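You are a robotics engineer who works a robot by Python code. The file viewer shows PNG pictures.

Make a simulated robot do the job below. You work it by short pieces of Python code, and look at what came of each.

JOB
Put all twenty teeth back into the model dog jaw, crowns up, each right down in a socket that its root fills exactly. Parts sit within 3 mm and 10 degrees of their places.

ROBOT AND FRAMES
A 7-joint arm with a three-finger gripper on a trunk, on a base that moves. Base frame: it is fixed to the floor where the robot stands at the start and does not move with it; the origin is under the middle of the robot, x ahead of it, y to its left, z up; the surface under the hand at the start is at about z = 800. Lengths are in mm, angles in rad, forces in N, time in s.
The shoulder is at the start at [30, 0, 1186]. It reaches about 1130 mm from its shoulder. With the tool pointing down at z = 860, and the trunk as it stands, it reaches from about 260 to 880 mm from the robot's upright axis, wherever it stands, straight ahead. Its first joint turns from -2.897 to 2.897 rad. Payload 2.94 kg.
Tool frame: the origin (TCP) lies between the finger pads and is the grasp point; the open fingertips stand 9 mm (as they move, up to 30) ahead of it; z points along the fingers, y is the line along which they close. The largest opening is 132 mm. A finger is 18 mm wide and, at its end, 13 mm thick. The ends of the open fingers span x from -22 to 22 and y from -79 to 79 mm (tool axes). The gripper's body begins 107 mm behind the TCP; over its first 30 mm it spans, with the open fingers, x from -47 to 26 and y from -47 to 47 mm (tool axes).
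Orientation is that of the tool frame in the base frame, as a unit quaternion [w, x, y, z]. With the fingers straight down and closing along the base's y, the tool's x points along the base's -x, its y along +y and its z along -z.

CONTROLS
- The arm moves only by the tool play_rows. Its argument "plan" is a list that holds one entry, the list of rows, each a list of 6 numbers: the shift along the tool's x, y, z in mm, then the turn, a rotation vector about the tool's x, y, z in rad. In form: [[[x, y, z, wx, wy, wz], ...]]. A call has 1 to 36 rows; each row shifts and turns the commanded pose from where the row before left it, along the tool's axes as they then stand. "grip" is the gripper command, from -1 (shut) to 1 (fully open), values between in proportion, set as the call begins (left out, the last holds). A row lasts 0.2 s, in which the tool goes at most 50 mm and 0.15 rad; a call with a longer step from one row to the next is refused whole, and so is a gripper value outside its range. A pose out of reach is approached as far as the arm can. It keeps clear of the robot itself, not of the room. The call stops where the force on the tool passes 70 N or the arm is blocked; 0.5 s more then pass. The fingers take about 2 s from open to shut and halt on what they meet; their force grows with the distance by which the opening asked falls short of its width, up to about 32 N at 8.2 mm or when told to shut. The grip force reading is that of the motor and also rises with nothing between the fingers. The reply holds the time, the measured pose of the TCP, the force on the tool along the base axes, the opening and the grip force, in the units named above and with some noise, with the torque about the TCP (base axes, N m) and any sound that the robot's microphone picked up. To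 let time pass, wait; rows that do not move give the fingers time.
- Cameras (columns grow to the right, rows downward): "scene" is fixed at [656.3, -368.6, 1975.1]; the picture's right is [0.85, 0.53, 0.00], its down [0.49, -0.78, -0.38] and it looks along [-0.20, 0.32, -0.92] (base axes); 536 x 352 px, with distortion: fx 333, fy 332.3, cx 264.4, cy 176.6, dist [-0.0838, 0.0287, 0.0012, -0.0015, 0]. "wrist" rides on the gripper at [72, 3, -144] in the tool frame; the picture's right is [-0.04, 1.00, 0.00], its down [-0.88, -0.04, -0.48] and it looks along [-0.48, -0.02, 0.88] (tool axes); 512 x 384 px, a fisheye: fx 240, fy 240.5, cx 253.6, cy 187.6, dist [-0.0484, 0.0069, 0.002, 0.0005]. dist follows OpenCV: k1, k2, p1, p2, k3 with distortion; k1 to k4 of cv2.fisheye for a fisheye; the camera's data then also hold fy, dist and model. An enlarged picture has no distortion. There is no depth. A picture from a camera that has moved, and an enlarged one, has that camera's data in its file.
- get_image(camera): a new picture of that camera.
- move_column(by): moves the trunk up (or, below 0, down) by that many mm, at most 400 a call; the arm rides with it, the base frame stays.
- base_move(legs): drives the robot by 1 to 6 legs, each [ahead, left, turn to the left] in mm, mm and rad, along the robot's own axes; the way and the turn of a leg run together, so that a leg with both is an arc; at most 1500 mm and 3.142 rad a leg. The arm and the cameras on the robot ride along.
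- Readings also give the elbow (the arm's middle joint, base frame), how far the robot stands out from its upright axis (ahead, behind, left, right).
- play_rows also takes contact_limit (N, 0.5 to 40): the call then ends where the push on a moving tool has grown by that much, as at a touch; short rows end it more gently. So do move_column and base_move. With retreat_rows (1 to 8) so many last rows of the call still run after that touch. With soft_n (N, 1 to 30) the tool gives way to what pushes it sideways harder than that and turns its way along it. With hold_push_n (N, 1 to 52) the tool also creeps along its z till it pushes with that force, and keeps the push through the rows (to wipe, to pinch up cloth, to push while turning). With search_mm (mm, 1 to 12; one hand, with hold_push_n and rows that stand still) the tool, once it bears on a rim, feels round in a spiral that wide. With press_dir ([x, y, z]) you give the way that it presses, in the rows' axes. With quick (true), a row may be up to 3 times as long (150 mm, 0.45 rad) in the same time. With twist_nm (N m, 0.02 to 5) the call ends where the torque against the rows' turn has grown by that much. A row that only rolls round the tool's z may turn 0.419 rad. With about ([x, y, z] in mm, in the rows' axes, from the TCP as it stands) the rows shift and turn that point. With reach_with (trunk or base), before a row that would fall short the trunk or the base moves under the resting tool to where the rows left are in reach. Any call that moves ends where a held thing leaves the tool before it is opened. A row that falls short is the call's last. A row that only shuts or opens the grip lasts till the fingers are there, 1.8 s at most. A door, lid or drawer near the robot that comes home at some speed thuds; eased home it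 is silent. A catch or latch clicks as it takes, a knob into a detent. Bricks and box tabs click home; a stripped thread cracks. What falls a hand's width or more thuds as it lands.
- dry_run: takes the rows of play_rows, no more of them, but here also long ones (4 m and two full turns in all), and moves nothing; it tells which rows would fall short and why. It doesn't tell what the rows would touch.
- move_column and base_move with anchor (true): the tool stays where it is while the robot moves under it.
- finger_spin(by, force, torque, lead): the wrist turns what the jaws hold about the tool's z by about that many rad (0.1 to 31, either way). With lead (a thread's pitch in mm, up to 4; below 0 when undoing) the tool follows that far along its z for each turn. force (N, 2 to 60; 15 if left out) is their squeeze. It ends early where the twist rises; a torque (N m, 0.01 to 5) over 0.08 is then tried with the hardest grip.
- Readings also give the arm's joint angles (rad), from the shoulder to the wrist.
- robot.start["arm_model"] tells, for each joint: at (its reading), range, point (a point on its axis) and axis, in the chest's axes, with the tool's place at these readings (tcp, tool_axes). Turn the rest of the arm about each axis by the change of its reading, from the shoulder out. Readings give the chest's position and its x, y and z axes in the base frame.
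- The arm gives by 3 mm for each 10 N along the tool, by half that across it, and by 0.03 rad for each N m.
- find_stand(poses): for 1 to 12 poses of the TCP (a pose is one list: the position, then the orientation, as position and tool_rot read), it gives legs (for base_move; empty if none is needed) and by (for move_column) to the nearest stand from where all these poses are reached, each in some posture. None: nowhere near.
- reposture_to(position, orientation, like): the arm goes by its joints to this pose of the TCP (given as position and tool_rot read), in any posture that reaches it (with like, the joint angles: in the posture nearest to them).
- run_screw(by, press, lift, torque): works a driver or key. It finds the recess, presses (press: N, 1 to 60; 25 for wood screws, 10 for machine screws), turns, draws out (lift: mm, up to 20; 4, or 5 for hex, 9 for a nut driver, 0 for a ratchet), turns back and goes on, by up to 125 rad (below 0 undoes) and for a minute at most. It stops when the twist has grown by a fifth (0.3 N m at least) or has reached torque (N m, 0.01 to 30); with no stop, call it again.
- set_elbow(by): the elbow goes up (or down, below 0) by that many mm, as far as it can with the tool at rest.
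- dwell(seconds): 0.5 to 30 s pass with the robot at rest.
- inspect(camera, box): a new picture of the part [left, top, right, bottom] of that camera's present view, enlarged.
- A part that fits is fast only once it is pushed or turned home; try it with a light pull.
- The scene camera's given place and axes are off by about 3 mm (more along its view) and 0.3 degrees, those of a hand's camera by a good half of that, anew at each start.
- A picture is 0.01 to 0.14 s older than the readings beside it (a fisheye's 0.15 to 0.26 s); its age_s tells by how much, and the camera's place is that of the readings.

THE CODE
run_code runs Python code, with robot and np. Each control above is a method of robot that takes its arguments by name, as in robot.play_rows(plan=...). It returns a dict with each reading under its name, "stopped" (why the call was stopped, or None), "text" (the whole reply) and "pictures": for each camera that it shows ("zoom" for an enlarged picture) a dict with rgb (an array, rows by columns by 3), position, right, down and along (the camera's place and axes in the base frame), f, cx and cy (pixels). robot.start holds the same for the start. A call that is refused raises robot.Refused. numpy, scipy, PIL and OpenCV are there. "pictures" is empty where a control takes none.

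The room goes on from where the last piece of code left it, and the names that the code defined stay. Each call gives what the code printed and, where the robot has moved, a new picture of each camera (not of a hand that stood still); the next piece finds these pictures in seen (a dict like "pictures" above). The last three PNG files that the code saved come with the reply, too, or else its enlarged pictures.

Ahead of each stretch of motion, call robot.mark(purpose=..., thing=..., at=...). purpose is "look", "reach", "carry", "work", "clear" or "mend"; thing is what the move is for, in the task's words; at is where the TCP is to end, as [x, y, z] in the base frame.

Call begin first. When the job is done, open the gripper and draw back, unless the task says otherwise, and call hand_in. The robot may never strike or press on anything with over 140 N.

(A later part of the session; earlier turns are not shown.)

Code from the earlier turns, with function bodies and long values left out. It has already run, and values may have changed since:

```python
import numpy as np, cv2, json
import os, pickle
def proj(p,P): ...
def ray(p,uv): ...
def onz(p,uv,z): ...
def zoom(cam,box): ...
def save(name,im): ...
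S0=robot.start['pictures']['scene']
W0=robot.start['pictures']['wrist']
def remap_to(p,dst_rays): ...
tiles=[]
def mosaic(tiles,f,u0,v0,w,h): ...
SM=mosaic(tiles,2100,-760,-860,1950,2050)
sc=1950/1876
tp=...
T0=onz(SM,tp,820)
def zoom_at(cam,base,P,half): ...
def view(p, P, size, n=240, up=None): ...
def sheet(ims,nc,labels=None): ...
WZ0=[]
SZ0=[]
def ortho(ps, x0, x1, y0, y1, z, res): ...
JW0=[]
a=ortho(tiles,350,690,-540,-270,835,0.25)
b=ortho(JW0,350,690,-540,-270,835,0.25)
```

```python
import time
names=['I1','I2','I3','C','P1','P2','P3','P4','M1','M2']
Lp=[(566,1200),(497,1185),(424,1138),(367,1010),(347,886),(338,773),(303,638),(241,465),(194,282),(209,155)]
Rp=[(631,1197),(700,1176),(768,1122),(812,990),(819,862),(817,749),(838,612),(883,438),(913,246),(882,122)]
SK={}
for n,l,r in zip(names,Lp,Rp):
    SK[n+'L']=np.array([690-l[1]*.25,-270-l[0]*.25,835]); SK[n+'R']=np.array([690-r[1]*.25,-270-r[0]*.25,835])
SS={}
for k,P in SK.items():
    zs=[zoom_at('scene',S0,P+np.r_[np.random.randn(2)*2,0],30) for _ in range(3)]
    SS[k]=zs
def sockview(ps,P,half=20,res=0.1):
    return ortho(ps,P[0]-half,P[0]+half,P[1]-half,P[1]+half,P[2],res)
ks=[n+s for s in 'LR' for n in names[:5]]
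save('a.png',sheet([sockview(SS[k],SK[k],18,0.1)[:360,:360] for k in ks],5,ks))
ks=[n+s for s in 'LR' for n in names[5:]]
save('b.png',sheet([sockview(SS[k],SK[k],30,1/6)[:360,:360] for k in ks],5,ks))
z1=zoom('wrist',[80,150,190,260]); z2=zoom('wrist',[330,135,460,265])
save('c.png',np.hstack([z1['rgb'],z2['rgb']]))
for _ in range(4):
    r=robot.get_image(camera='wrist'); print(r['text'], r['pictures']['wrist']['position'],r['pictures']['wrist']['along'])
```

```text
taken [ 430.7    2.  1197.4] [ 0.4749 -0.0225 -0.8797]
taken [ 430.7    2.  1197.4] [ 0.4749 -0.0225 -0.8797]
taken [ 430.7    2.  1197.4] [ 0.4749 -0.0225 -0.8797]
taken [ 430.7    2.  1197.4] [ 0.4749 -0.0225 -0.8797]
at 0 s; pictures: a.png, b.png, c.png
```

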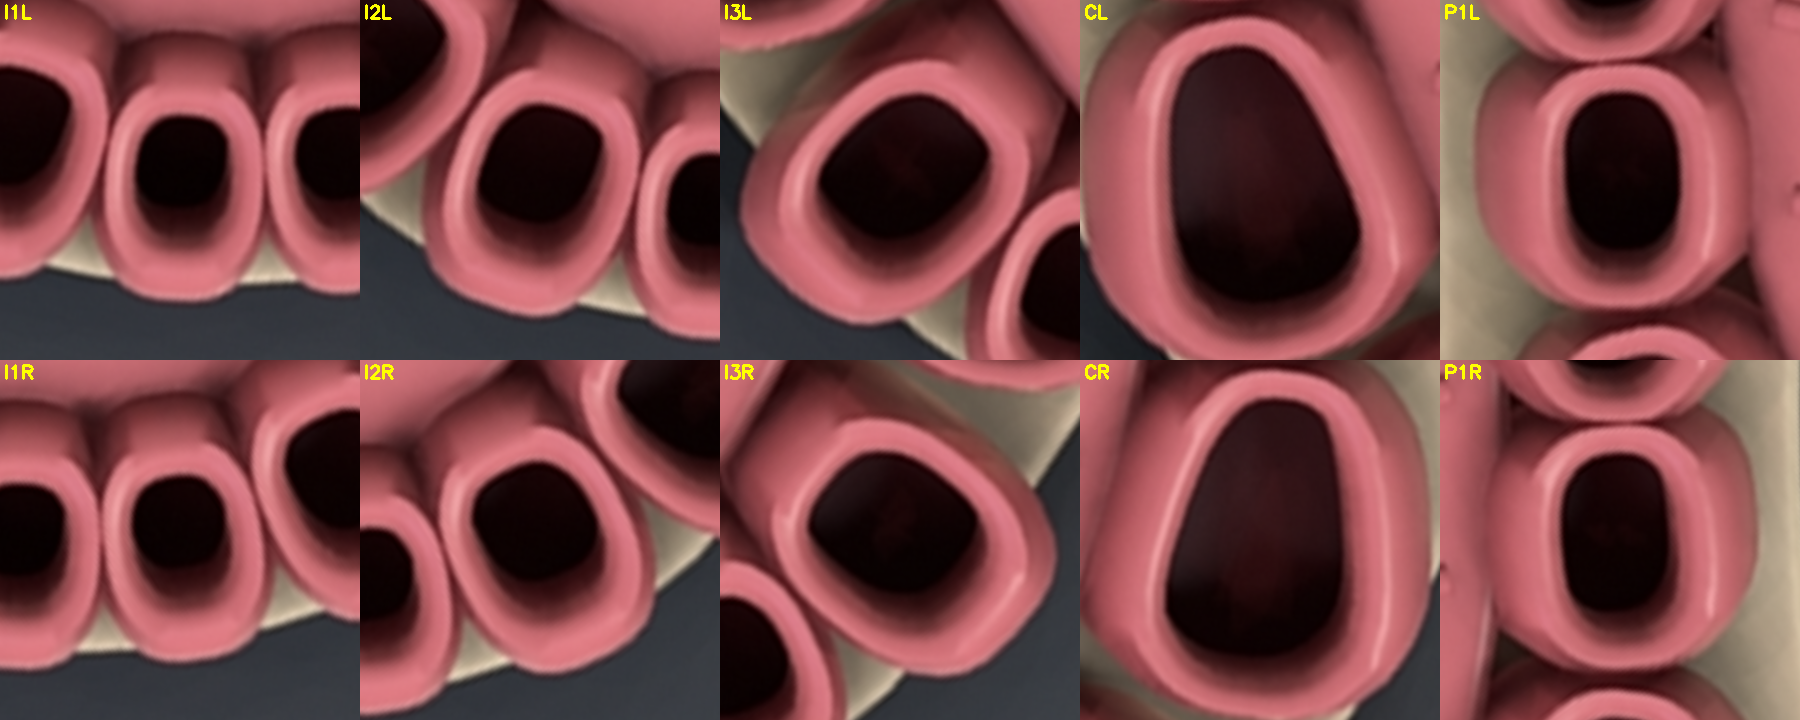

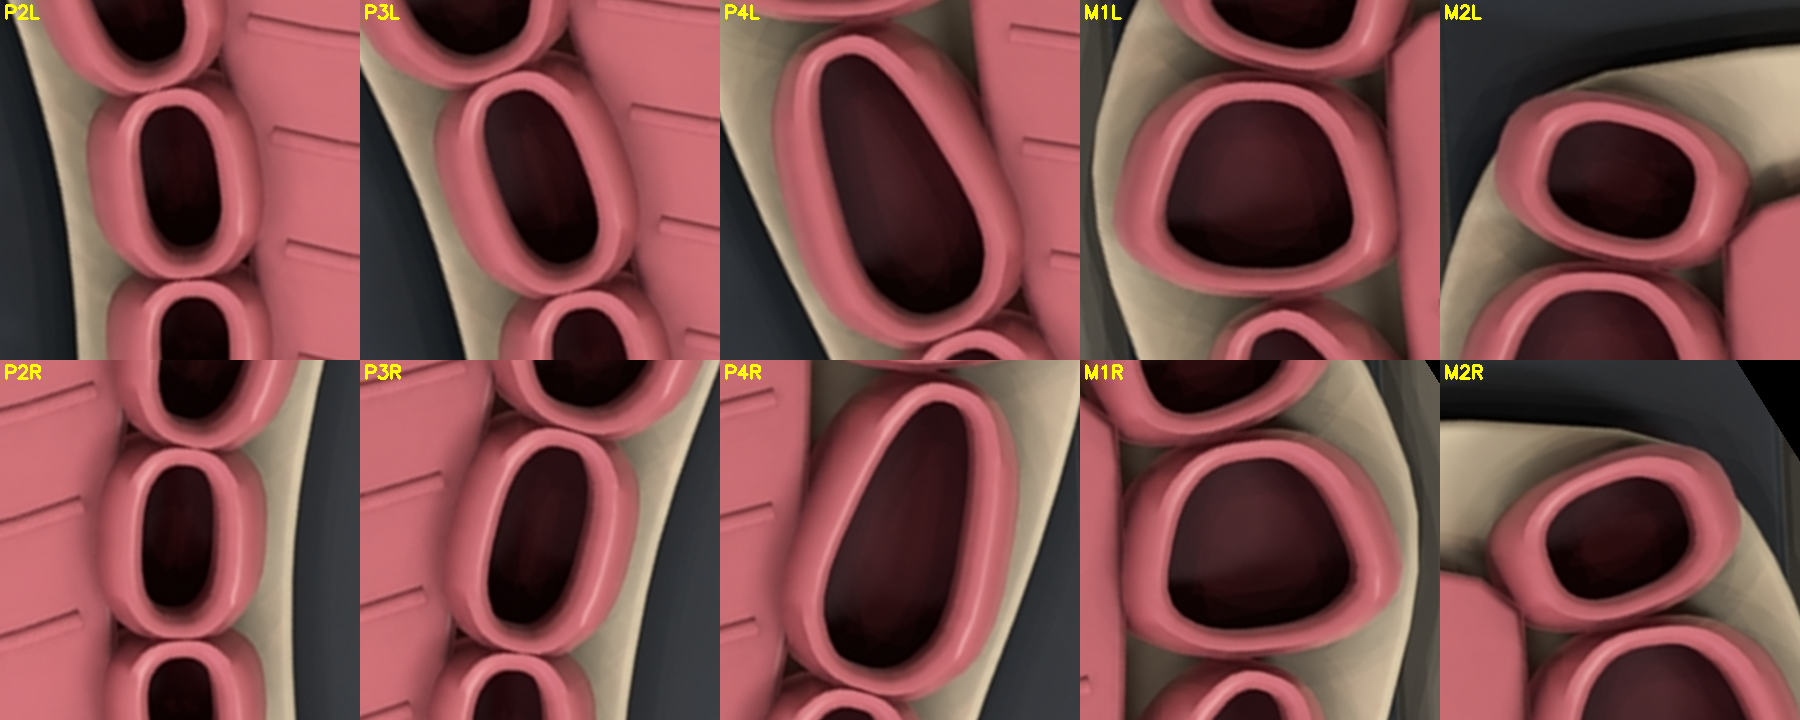

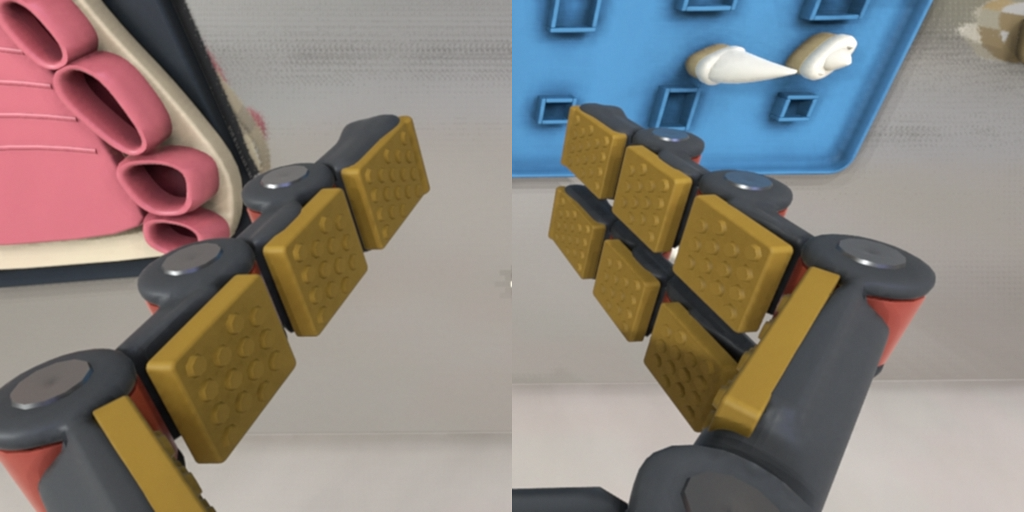

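```python
from scipy.spatial.transform import Rotation as Rot, Slerp
def Rq(q): return Rot.from_quat([q[1],q[2],q[3],q[0]]).as_matrix()
def qR(R):
    q=Rot.from_matrix(R).as_quat(); return [q[3],q[0],q[1],q[2]]
def Rdown(psi): return Rot.from_euler('z',psi).as_matrix()@np.diag([-1.,1,-1])
def yaw_of(R): return np.arctan2(-R[0,1],R[1,1])
def pose(p,psi): return [float(v) for v in p]+[float(v) for v in qR(Rdown(psi))]
ps=[pose([766,464,845],0.5),pose([272,-3,845],0),pose([660,-490,870],0),pose([660,-490,940],0),pose([766,464,930],0.5),pose([272,-3,930],0)]
print(robot.find_stand(poses=ps)['text'])
for p in ps: print(robot.find_stand(poses=[p])['text'])
print(onz(SM,np.array([(5,1320),(480,725),(1025,45),(1020,1920),(1870,380)])*sc,800).round())
# stereo on cusp tips
def tri(obs):
    A=np.zeros((3,3)); b=np.zeros(3)
    for o,d in obs:
        M=np.eye(3)-np.outer(d,d); A+=M; b+=M@o
    P=np.linalg.solve(A,b)
    return P,[np.linalg.norm((np.eye(3)-np.outer(d,d))@(P-o)) for o,d in obs]
for i,uw,us in [(3,(134,78),(157,113)),(4,(142,21),(166,69)),(5,(134,46),(148,94)),(6,(130,66),(150,110)),(11,(157,157),(150,108)),(12,(130,143),(154,130)),(13,(125,128),(151,120)),(15,(151,146),(150,132))]:
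    a=view(WZ0[i],T0[i],80,300); b=view(SZ0[i],T0[i],80,300)
    P,e=tri([(a['position'],ray(a,uw)),(b['position'],ray(b,us))]); print(i,P.round(1),np.round(e,1))
```

```text
legs: None
by: None
legs: [[0.0, 375.0, 0.0]]
by: 0.0
legs: []
by: 100.0
legs: [[0.0, -225.0, 0.0]]
by: 0.0
legs: [[0.0, -225.0, 0.0]]
by: 0.0
legs: [[0.0, 375.0, 0.0]]
by: 0.0
legs: []
by: -100.0
[[ 210. -439.  800.]
 [ 224.   14.  800.]
 [ 246.  692.  800.]
 [ 848. -394.  800.]
 [ 885.  744.  800.]]
3 [477.2 445.5 842.3] [4. 4.]
4 [524.3 490.2 858. ] [3.7 3.7]
5 [473.9 333.4 860.5] [4. 4.]
6 [524.5 329.6 848.8] [4.7 4.7]
11 [444.4 -35.6 840.6] [0.6 0.6]
12 [515.1  -3.4 825.8] [0.9 0.9]
13 [518.6  52.6 828.9] [1.4 1.4]
15 [ 503.6 -119.8  829.1] [0.2 0.2]
at 0 s; pictures: scene, wrist
```

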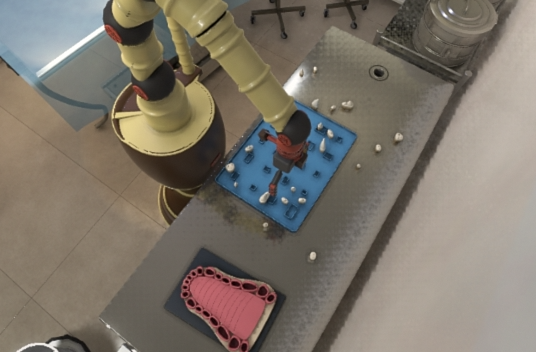

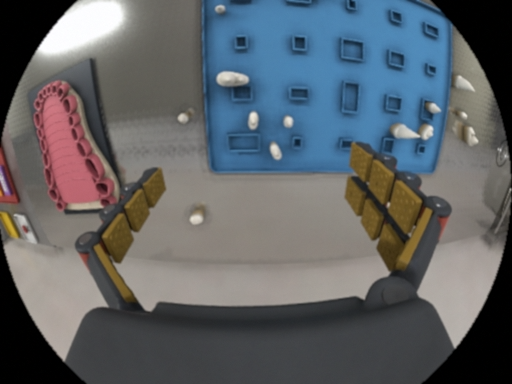

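```python
LAST=robot.start
CMD=[np.array(LAST['position'],float),Rdown(0)]
def rows_from(poses,start=None):
    p,R=start if start is not None else CMD
    rows=[]
    for p2,R2 in poses:
        rows.append([float(v) for v in np.r_[R.T@(np.asarray(p2)-p),Rot.from_matrix(R.T@R2).as_rotvec()]])
        p,R=np.asarray(p2,float),R2
    return rows
def dry(pts):
    return robot.dry_run(plan=[rows_from([(np.array(p,float),Rdown(s)) for p,s in pts])])
for p,s in [([766,464,900],.5),([766,464,845],.5),([715,374,900],.5),([715,374,845],.5),([272,-3,900],0),([272,-3,845],0),([660,-490,920],-.6),([660,-490,865],-.6),([730,-490,920],0),([319,581,900],1)]:
    print(p,dry([(p,s)])['text'])
```

```text
[766, 464, 900] every row is in reach
[766, 464, 845] would fall short: row 1 (row 1: the arm is stretched; short by 6.0 mm and 0.0 rad; no clear posture reaches the last pose from here; it does with the base 100.0 mm ahead and 0.0 to the left; it does with the tool turned by [0.122, -0.227, 0.0] rad about the base axes; with reach_with the robot looks for a place from which the rows are in reach)
[715, 374, 900] every row is in reach
[715, 374, 845] every row is in reach
[272, -3, 900] every row is in reach
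[272, -3, 845] would fall short: row 1 (row 1: the arm would meet the robot's body; short by 4.0 mm and 0.0 rad; the last pose is in reach with the trunk moved by -50.0 mm; with reach_with the robot looks for a place from which the rows are in reach)
[660, -490, 920] every row is in reach
[660, -490, 865] every row is in reach
[730, -490, 920] every row is in reach
[319, 581, 900] every row is in reach
at 0 s; pictures: scene, wrist
```

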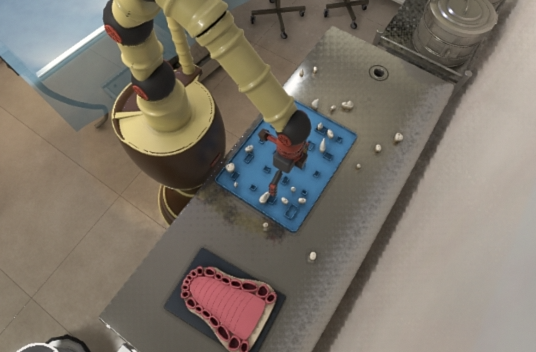

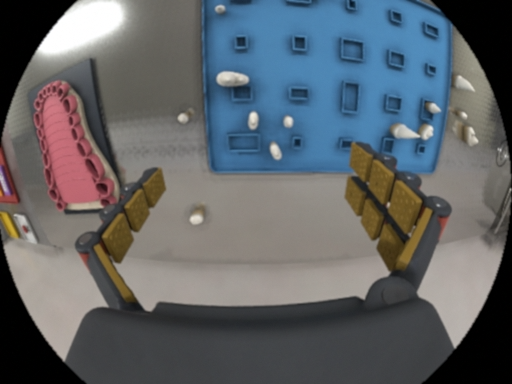

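```python
def wtiles(x0=60,x1=450,y0=0,y1=300,step=60,size=80):
    out=[]
    for x in np.arange(x0,x1-size+step,step):
        for y in np.arange(y0,y1-size+step,step):
            out.append(zoom('wrist',[x,y,min(512,x+size),min(384,y+size)]))
    return out
t=time.time()
VIEWS=[dict(tag='start',r=robot.start,tiles=wtiles(30,480,0,260)+JW0)]
print(time.time()-t,len(VIEWS[0]['tiles']))
save('a.png',sheet([sockview(z,np.r_[P[:2],822],30,0.2)[:300,:300] for z,P in zip(SZ0,T0)],5))
save('b.png',ortho(VIEWS[0]['tiles'],250,800,-250,500,808,0.5))
```

```text
35.72118282318115 47
at 0 s; pictures: a.png, b.png
```

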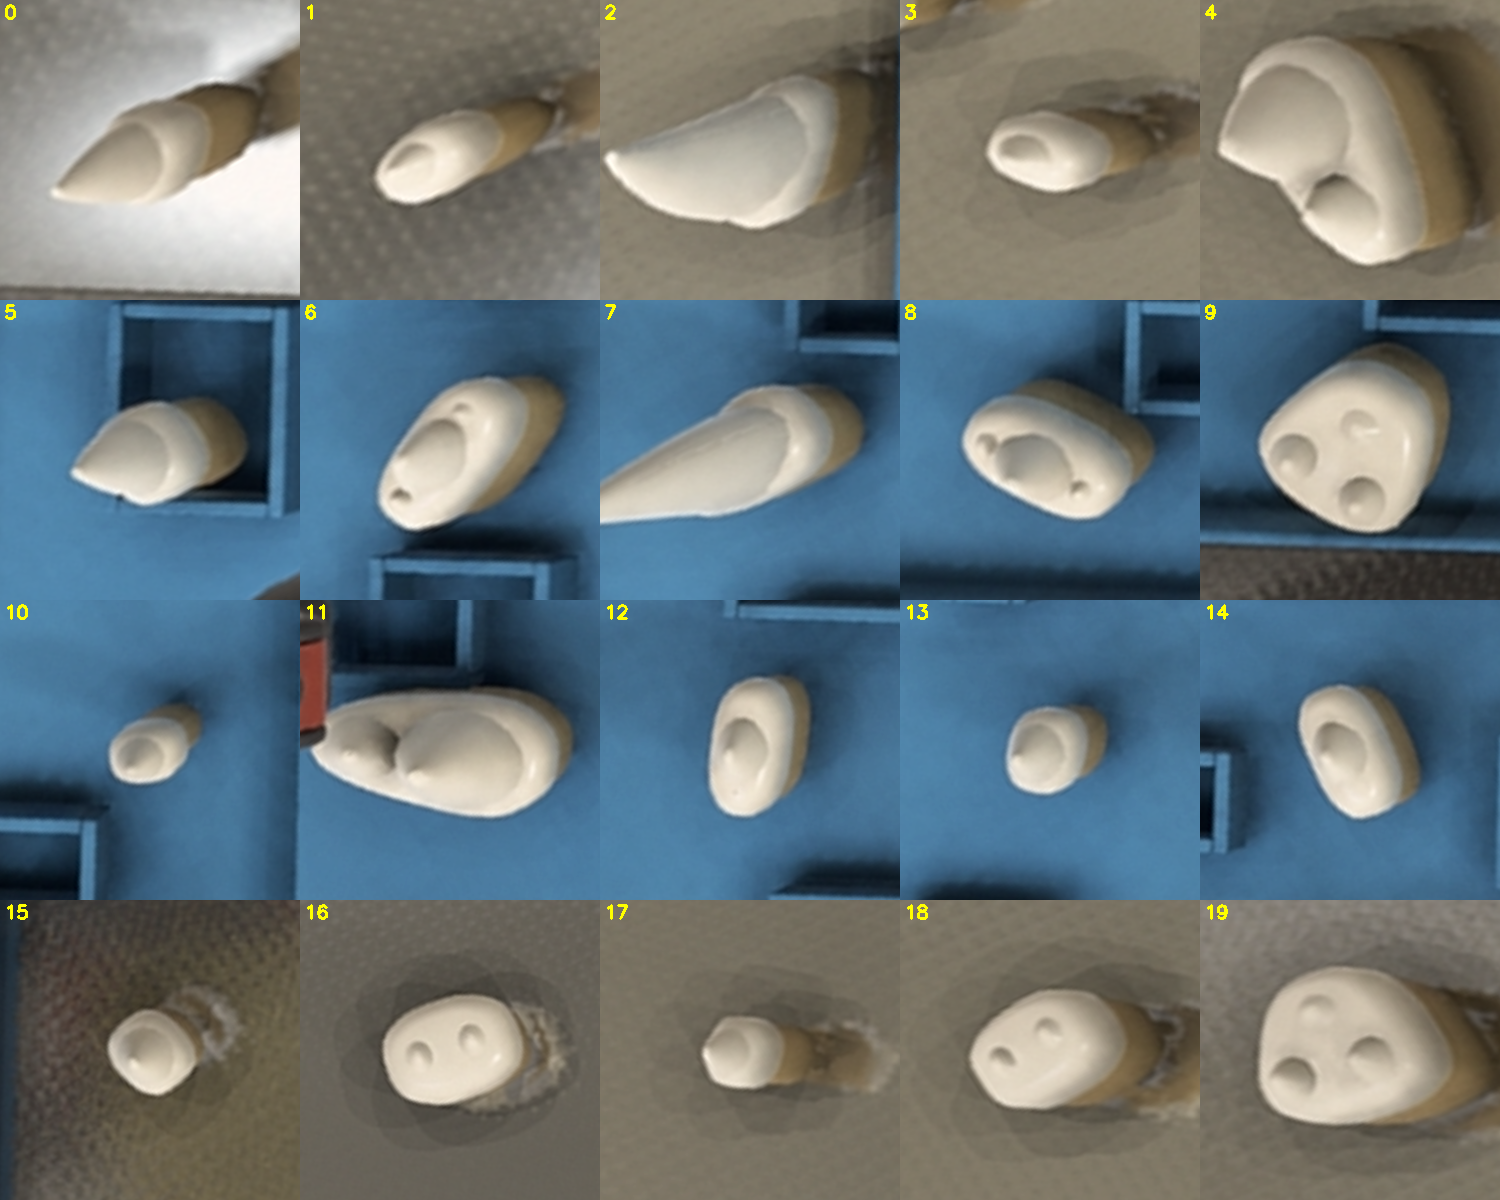

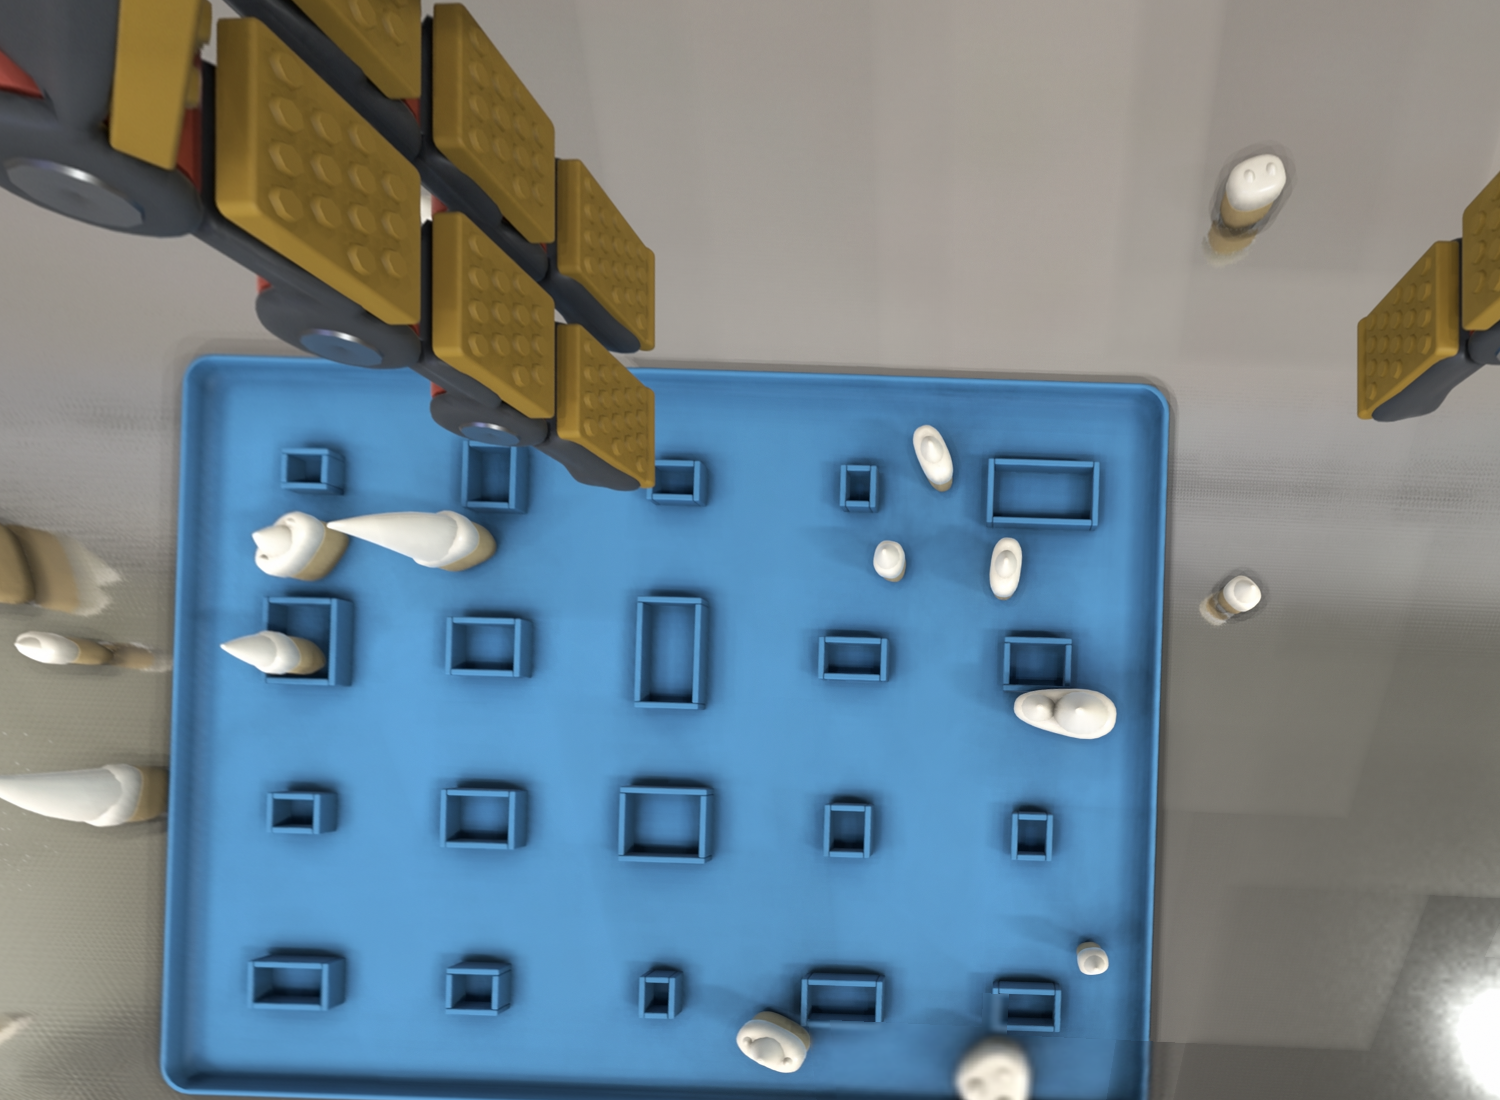

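```python
from scipy.interpolate import CubicSpline, PchipInterpolator
PSI=0.0
LOG=[]
def g_of(op): return float(np.clip(op/66.-1,-1,1))
def smooth_path(wps,vmax=46,wmax=0.145,acc=16,blend=25,v_end=None):
    """wps: list of [x,y,z,psi] incl. start. rounded corners, trapezoid speed."""
    W=np.array(wps,float); k=vmax/wmax
    Q=W*np.array([1,1,1,k])
    pts=[Q[0]]
    for i in range(1,len(Q)-1):
        a,b,c=Q[i-1],Q[i],Q[i+1]
        la,lc=np.linalg.norm(b-a),np.linalg.norm(c-b)
        if la<1e-6 or lc<1e-6: continue
        bl=blend[i-1] if np.ndim(blend) else blend
        ra=min(bl*la/max(np.linalg.norm((b-a)[:3]),1e-6),la*(0.95 if i==1 else .5)); rc=min(bl*lc/max(np.linalg.norm((c-b)[:3]),1e-6),lc*(0.95 if i==len(Q)-2 else .5))
        p0=b+(a-b)*ra/la; p2=b+(c-b)*rc/lc
        for t in np.linspace(0,1,15): pts.append((1-t)**2*p0+2*t*(1-t)*b+t*t*p2)
    pts.append(Q[-1]); pts=np.array(pts)
    d=np.diff(pts,axis=0); ds=np.maximum(np.linalg.norm(d[:,:3],axis=1),np.abs(d[:,3]))
    s=np.r_[0,np.cumsum(ds)]; L=s[-1]
    for n in range(1,200):
        i=np.arange(n); v=np.minimum(vmax,np.minimum(acc*(i+0.75),acc*(n-i-0.4)))
        if v.sum()>=L: break
    ss=np.cumsum(v)/v.sum()*L
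    out=np.stack([np.interp(ss,s,pts[:,j]) for j in range(4)],1); out[:,3]/=k
    return out
def show(r):
    print({k:r[k] for k in('t','stopped','position','wrist_force','opening','grasp_force')},'yaw %.2f'%np.degrees(yaw_of(Rq(r['tool_rot']))),'tilt',np.degrees(Rq(r['tool_rot'])[:2,2]).round(2),'q7',r['joint angles'][6], [l for l in r['text'].split('\n') if 'sound' in l or 'hear' in l])
def play(poses,grip=None,**kw):
    global LAST,CMD
    rows=rows_from(poses)
    if grip is not None: kw['grip']=grip
    r=robot.play_rows(plan=[rows],**kw); LAST=r
    CMD=[np.array(poses[-1][0],float),poses[-1][1]]
    LOG.append((CMD[0].copy(),CMD[1].copy(),{k:v for k,v in r.items() if k!='pictures'}))
    show(r); return r
def go(wps,op=None,extra=0,pk={},**kw):
    global PSI
    P=smooth_path([list(CMD[0])+[PSI]]+[list(w) for w in wps],**pk)
    poses=[(p[:3],Rdown(p[3])) for p in P]; poses+= [poses[-1]]*extra
    while poses:
        n=len(poses) if len(poses)<=36 else min(36,len(poses)//2)
        r=play(poses[:n],grip=None if op is None else g_of(op),**kw); poses=poses[n:]
        if r['stopped']: break
    PSI=P[-1][3]
    return r
psi=np.radians(35)
tg=np.r_[np.array([504,-120])+66*np.array([np.cos(psi),np.sin(psi)]),900]
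robot.mark(purpose='reach',thing='first premolar tooth',at=tg.tolist())
r=go([list(tg)+[psi]],op=40,extra=0)
print(r['text'])
```

```text
{'t': 2.6, 'stopped': None, 'position': [557.5, -83.7, 901.9], 'wrist_force': [0.2, 0.1, -0.8], 'opening': 39.6, 'grasp_force': 0.1} yaw 35.02 tilt [-0.07 -0.14] q7 -0.764 []
t: 2.6
position: [557.5, -83.7, 901.9]
tool_rot: [-0.001, -0.301, 0.954, -0.001]
wrist_force: [0.2, 0.1, -0.8]
ft_torque: [0.0, -0.02, 0.0]
opening: 39.6
grasp_force: 0.1
joint angles: [0.157, 0.349, 0.546, 1.693, -0.005, 0.55, -0.764]
elbow: [304.8, -41.9, 1502.2]
joints allow a turn about the tool's z of: [3.665, -2.094]
trunk travel left (down, up): [-250.0, 290.0]
robot x, y, heading: [-1.2, 0.2, 0.0]
stands out: [616.0, 270.0, 274.0, 270.0]
chest position: [6.3, -0.3, 1185.7]
chest axes: [[1.0, 0.0, -0.0048], [0.0, 1.0, -0.0002], [0.0048, 0.0002, 1.0]]
at 3 s; pictures: scene, wrist
```

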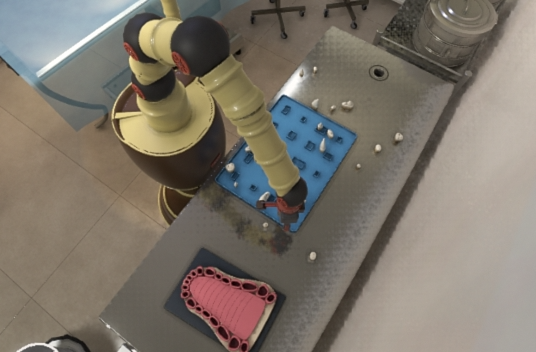

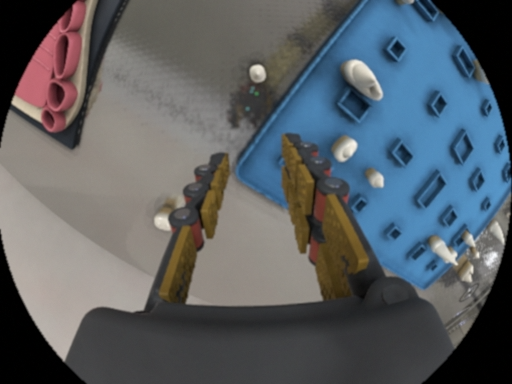

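```python
def wbase(): return robot.get_image(camera='wrist')['pictures']['wrist']
def wz(P,size=40,base=None,minhalf=30):
    b=base if base is not None else WB
    D=np.linalg.norm(P-b['position']); half=max(minhalf,240*size/2/D)
    uv=proj(b,P); uv=np.clip(uv,half,[512-half,384-half])
    return zoom('wrist',[uv[0]-half,uv[1]-half,uv[0]+half,uv[1]+half])
WB=wbase(); print(WB['position'],WB['age_s'], seen['wrist']['position'])
z=wz(np.array([504,-120,822.]),40); print(z['f'])
V1=dict(tag='top15',r=LAST,t15=z); VIEWS.append(V1)
V1['fing']=zoom('wrist',[195,120,325,250])
V1['tiles']=wtiles(230,490,20,290)+[wz(SK[k],60) for k in('P2L','P4L','M2L')]
save('a.png',np.hstack([z['rgb'],V1['fing']['rgb']]))
save('b.png',sockview(z,np.array([504,-120,822.]),20,0.05))
```

```text
[ 496.2 -121.6 1045.1] 0.205 [ 496.2 -121.6 1045.1]
1556.1
at 3 s; pictures: a.png, b.png
```

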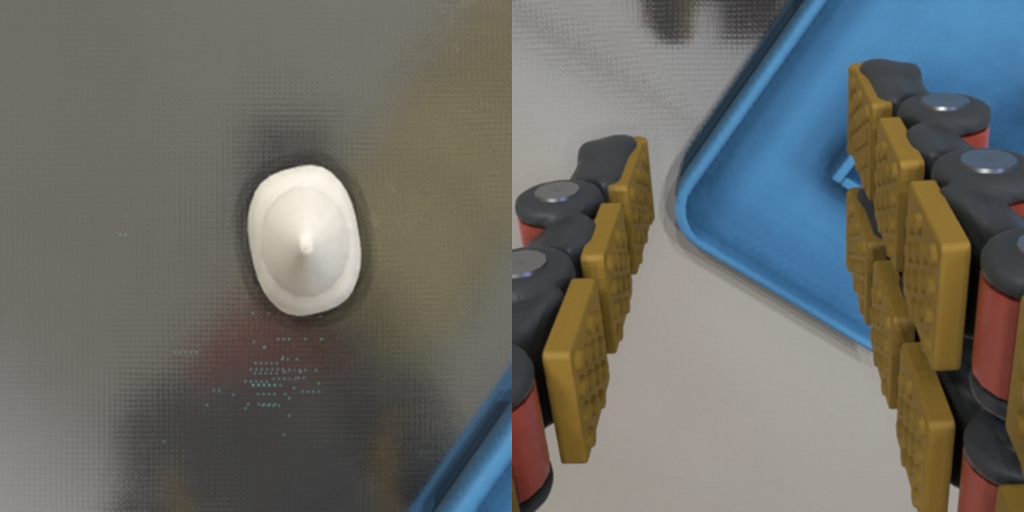

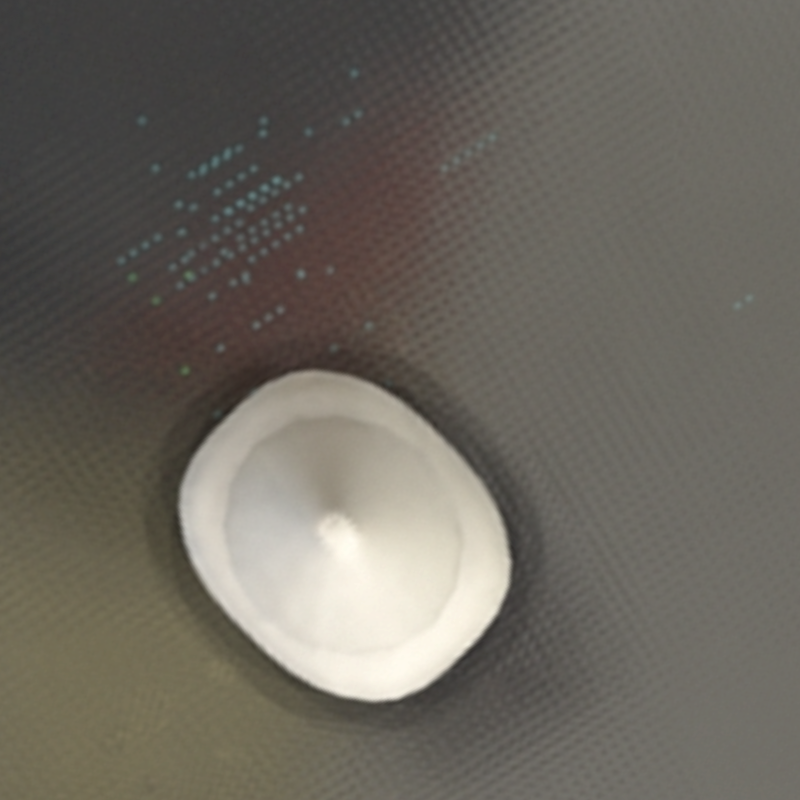

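```python
r=robot.dwell(seconds=0.5); show(r); LAST=r
WB=wbase(); print(WB['position'],WB['along'],WB['age_s'])
z2=wz(np.array([500,-119,822.]),40); print(z2['f'],z2['position'])
save('b.png',np.hstack([sockview(z,np.array([504,-120,822.]),20,0.05),sockview(z2,np.array([504,-120,822.]),20,0.05)]))
```

```text
{'t': 3.2, 'stopped': None, 'position': [557.3, -83.7, 902.0], 'wrist_force': [-0.7, -0.1, 0.0], 'opening': 39.6, 'grasp_force': 0.0} yaw 35.02 tilt [-0.07 -0.14] q7 -0.764 []
[ 496.  -121.6 1045.2] [ 0.4008  0.2521 -0.8808] 0.214
1535.1 [ 496.  -121.6 1045.2]
at 3 s; pictures: scene, wrist, b.png
```

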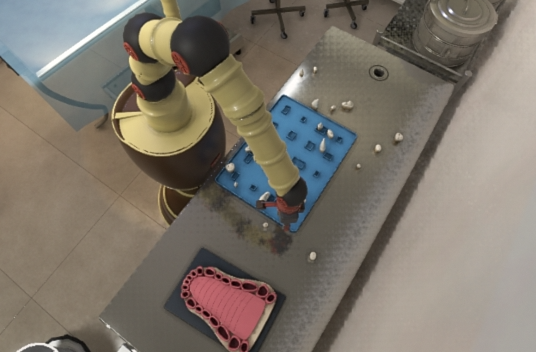

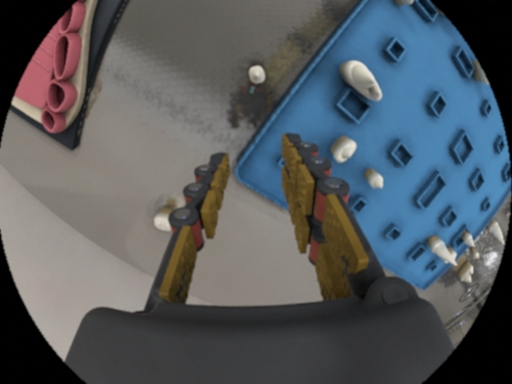

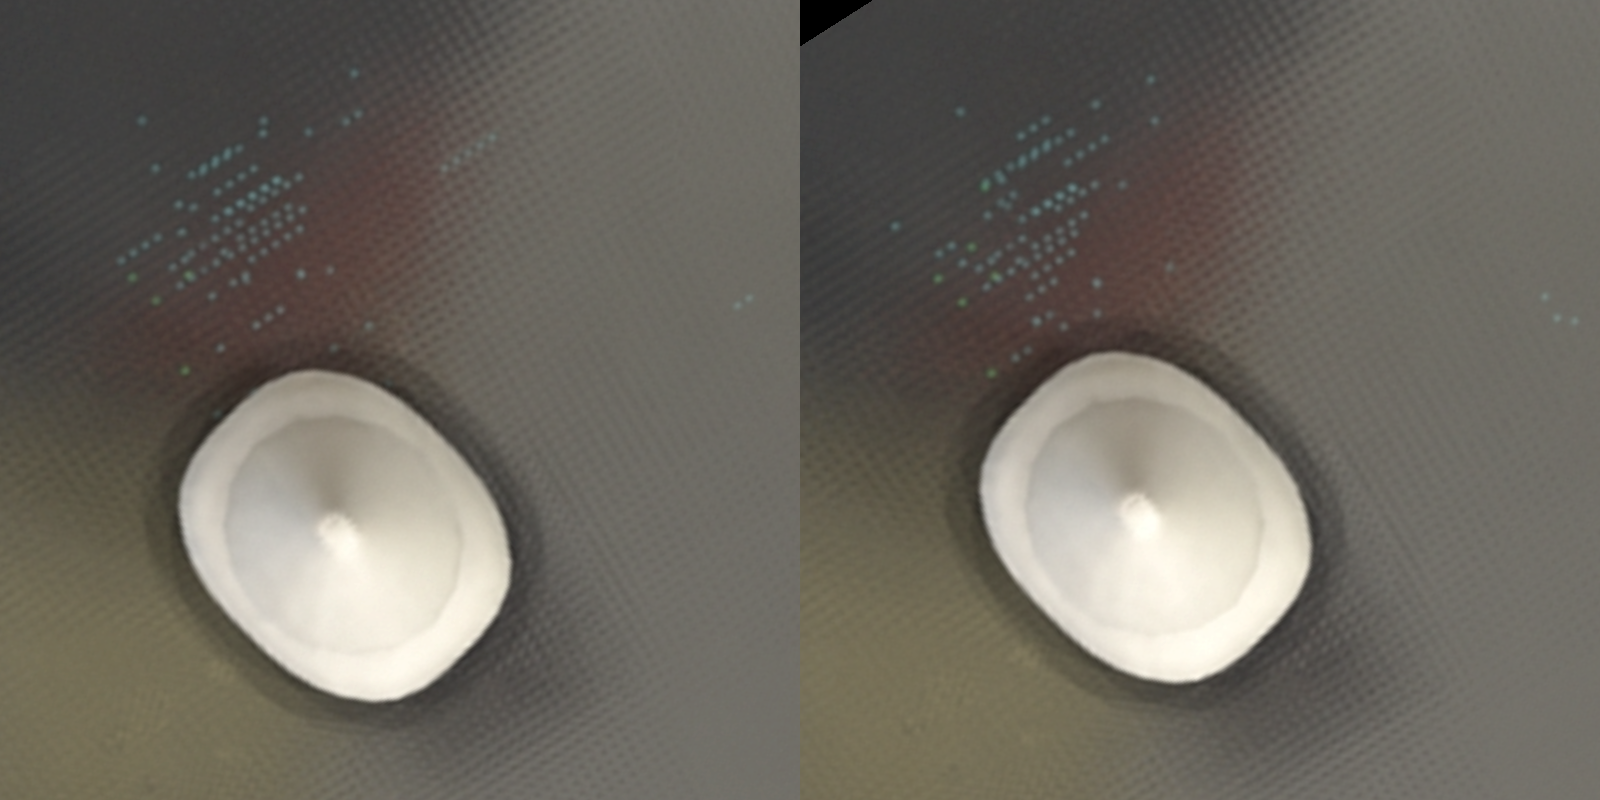

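```python
V1.update(r=LAST,t15=z2)
V1['fing']=zoom('wrist',[195,120,325,250])
V1['tiles']=wtiles(230,490,20,290)+[wz(SK[k],60) for k in('P2L','P4L','M2L')]
a=ortho(VIEWS[0]['tiles'],350,620,-100,400,812,0.3); b=ortho(V1['tiles'],350,620,-100,400,812,0.3)
save('a.png',np.vstack([a,b]))
```

```text
at 3 s; pictures: a.png
```

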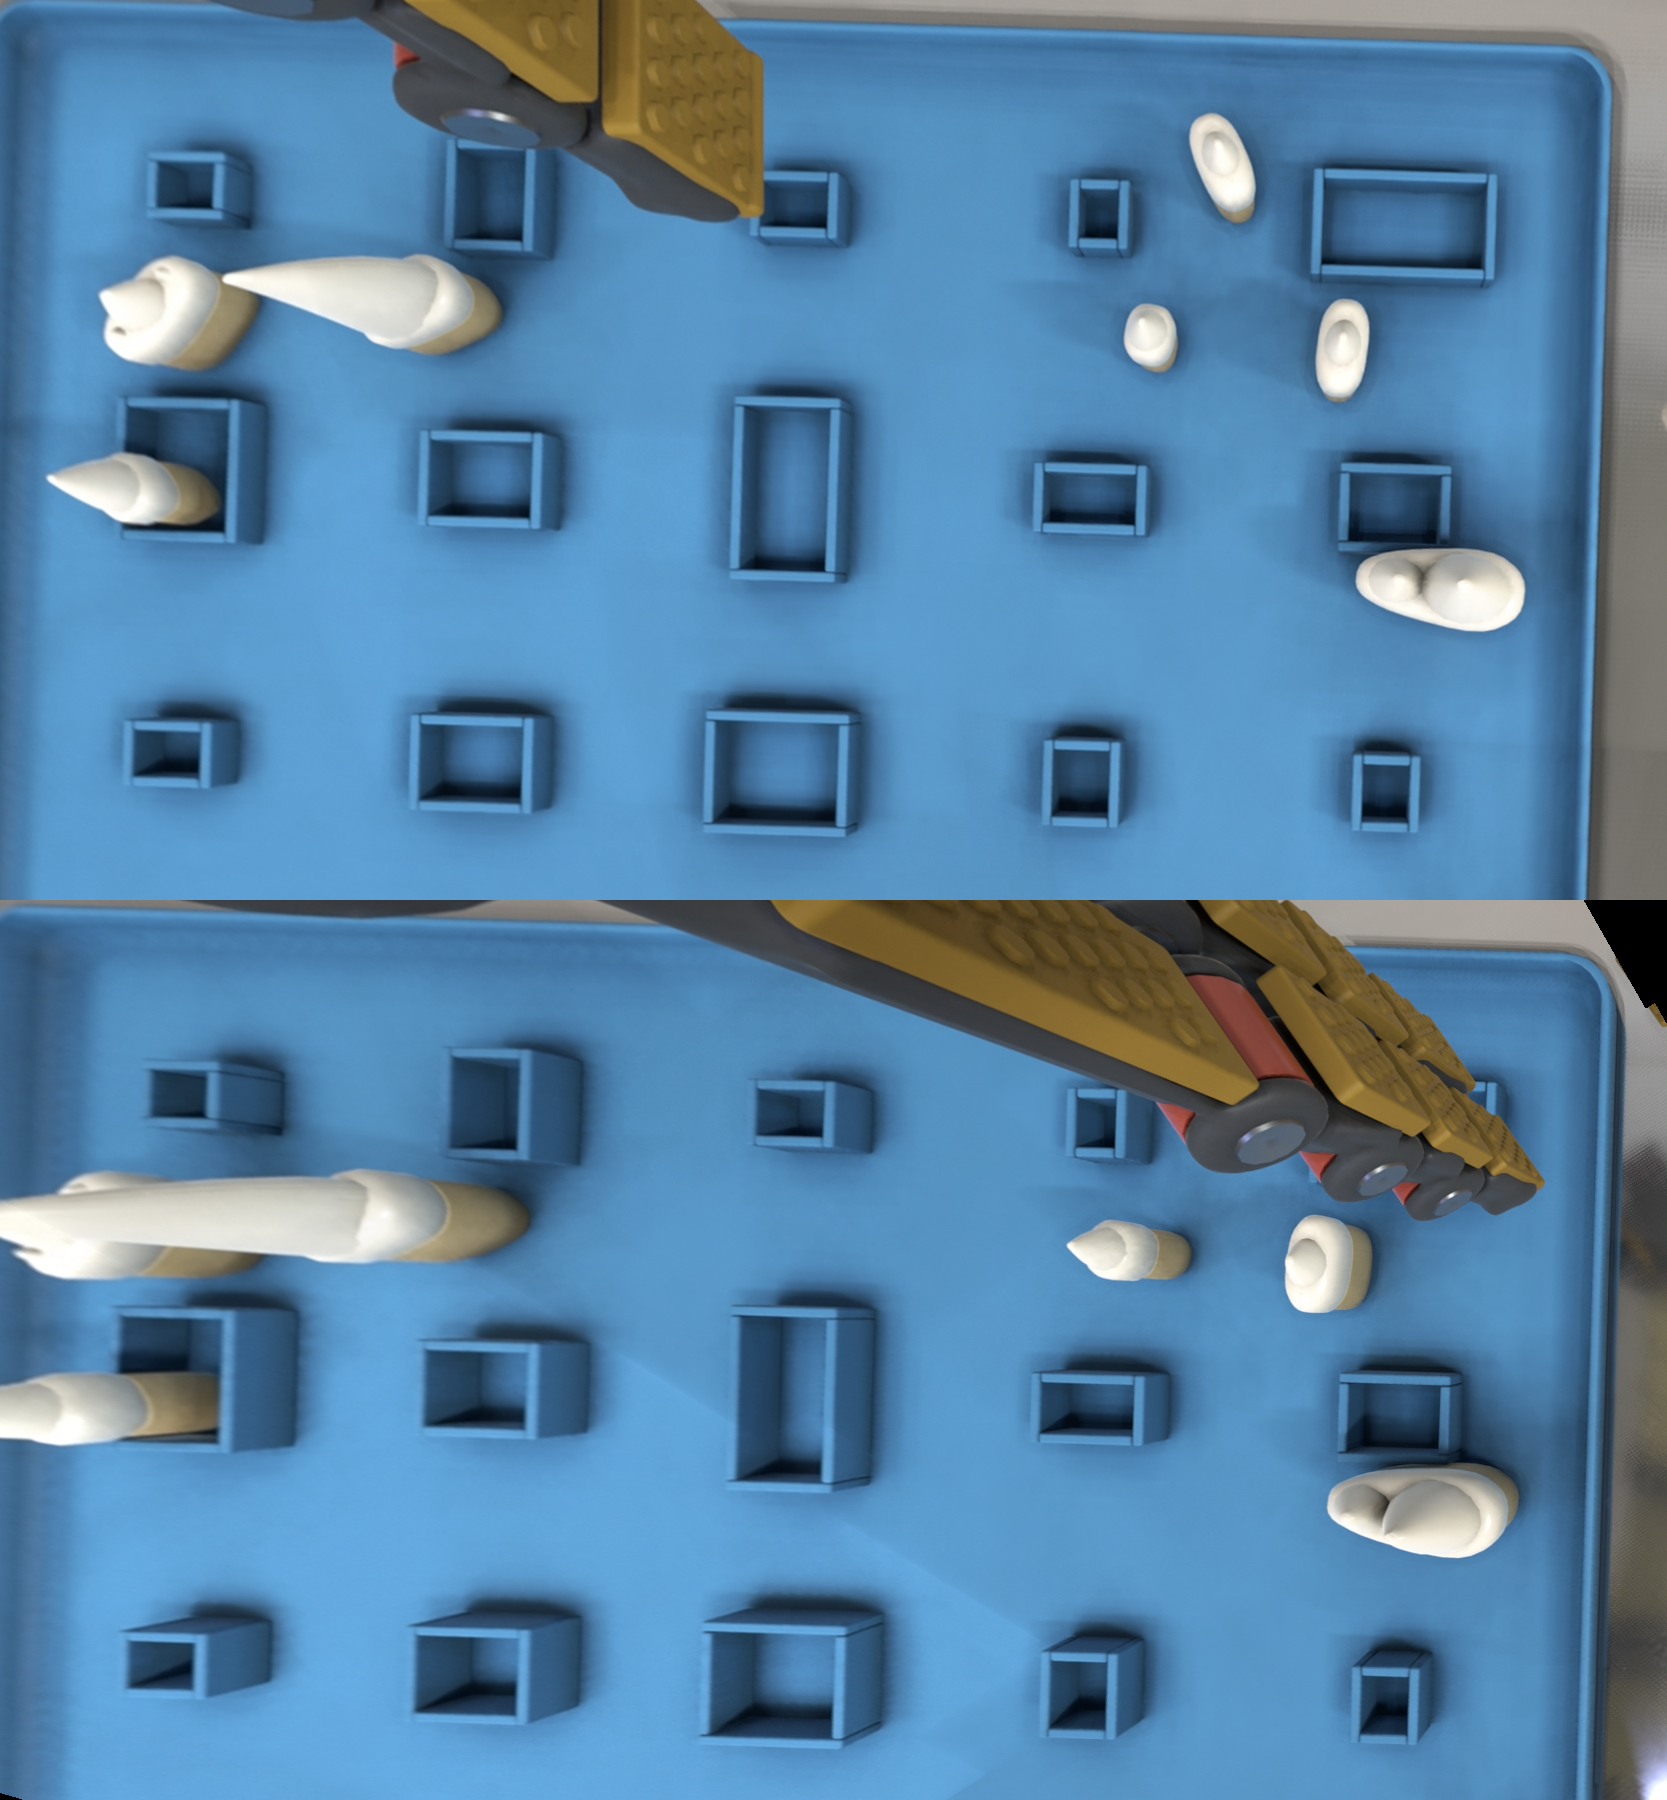

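```python
from scipy.optimize import least_squares
from scipy.ndimage import map_coordinates, gaussian_filter1d, gaussian_filter
def samp(p,P,ch=None,order=1):
    uv=proj(p,P); im=p['rgb'].astype(np.float32)
    return np.stack([map_coordinates(im[...,c],[uv[...,1],uv[...,0]],order=order,mode='nearest') for c in range(3)],-1)
def sup(t,a,b,n,k,k2=0):
    c,s=np.cos(t),np.sin(t)
    u=np.sign(c)*np.abs(c)**(2/n); v=np.sign(s)*np.abs(s)**(2/n)
    return np.stack([a*u*(1+k2*v),b*v*(1+k*u)],-1)
def rot2(th): return np.array([[np.cos(th),-np.sin(th)],[np.sin(th),np.cos(th)]])
def polar_r(par,ang,N=720):
    # radius of the shape (local frame) at the angles
    q=sup(np.linspace(-np.pi,np.pi,N,endpoint=False)+1e-4,*par)
    return np.interp(ang,np.arctan2(q[:,1],q[:,0]),np.hypot(q[:,0],q[:,1]),period=2*np.pi)
def outline(p,c,z,rmin,rmax,sign=-1,N=120,f=lambda v:v[...,2]):
    ang=np.linspace(0,2*np.pi,N,endpoint=False)
    rmin=np.broadcast_to(rmin,(N,)); rmax=np.broadcast_to(rmax,(N,))
    rr=rmin[:,None]+(rmax-rmin)[:,None]*np.linspace(0,1,200)
    P=np.stack([c[0]+rr*np.cos(ang)[:,None],c[1]+rr*np.sin(ang)[:,None],np.full_like(rr,z)],-1)
    v=f(samp(p,P)); g=sign*gaussian_filter1d(v,3,axis=1,order=1)
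    j=g.argmax(1); return P[np.arange(N),j,:2]
def fit_outline(pts,x0,free=(0,1,2,3,4,5,6,7)):
    x0=np.array(x0,float); free=list(free)
    def res(y):
        x=x0.copy(); x[free]=y
        q=(pts-x[:2])@rot2(x[2]); return np.hypot(*q.T)-polar_r(x[3:],np.arctan2(q[:,1],q[:,0]))
    s=least_squares(res,x0[free],loss='soft_l1',f_scale=0.05,diff_step=1e-4,x_scale=np.array([1,1,.1,1,1,1,.1,.1])[free]); x=x0.copy(); x[free]=s.x
    return x,s.fun
pts=outline(z2,[498.3,-117.3],820,6.5,11)
pm=pts.mean(0)
x,e=fit_outline(pts-pm,[0.01,0.01,0.8,8.5,7.3,2.6,0.01,0.01]); print(pm,x.round(3),np.degrees(x[2]),e.std()); print(e.round(2))
im=V1['fing']['rgb']; save('a.png',cv2.resize(im,None,fx=3,fy=3,interpolation=cv2.INTER_CUBIC))
```

```text
[ 498.23486798 -117.25653706] [-5.700e-02  3.300e-02  7.910e-01  8.454e+00  6.971e+00  2.539e+00
 -1.000e-03 -1.000e-03] 45.30978788410012 0.027071153585704614
[-0.02 -0.06 -0.04  0.01  0.03  0.02  0.07  0.04  0.    0.05  0.03  0.
 -0.04 -0.   -0.03 -0.02 -0.05 -0.01 -0.02 -0.01 -0.02  0.02  0.02  0.01
  0.04  0.06  0.02  0.   -0.   -0.06 -0.04 -0.01 -0.02 -0.05  0.02 -0.01
  0.    0.01  0.01  0.03 -0.01 -0.02 -0.01  0.03 -0.01  0.02  0.01 -0.01
  0.02  0.01  0.02 -0.01 -0.    0.02 -0.02  0.01 -0.01 -0.01 -0.03 -0.04
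 -0.03 -0.04 -0.01  0.03  0.02  0.05  0.05  0.02  0.03 -0.   -0.02 -0.01
  0.   -0.03 -0.03 -0.02 -0.05  0.01 -0.01 -0.01  0.02  0.01  0.03  0.02
  0.07  0.02  0.01 -0.01 -0.04 -0.05 -0.04 -0.04 -0.03 -0.01  0.02  0.02
  0.02  0.03  0.06 -0.04 -0.03  0.01 -0.   -0.01  0.02 -0.01  0.    0.
  0.01  0.01  0.02 -0.01  0.02  0.02  0.01 -0.   -0.02 -0.   -0.02 -0.03]
at 3 s; pictures: a.png
```

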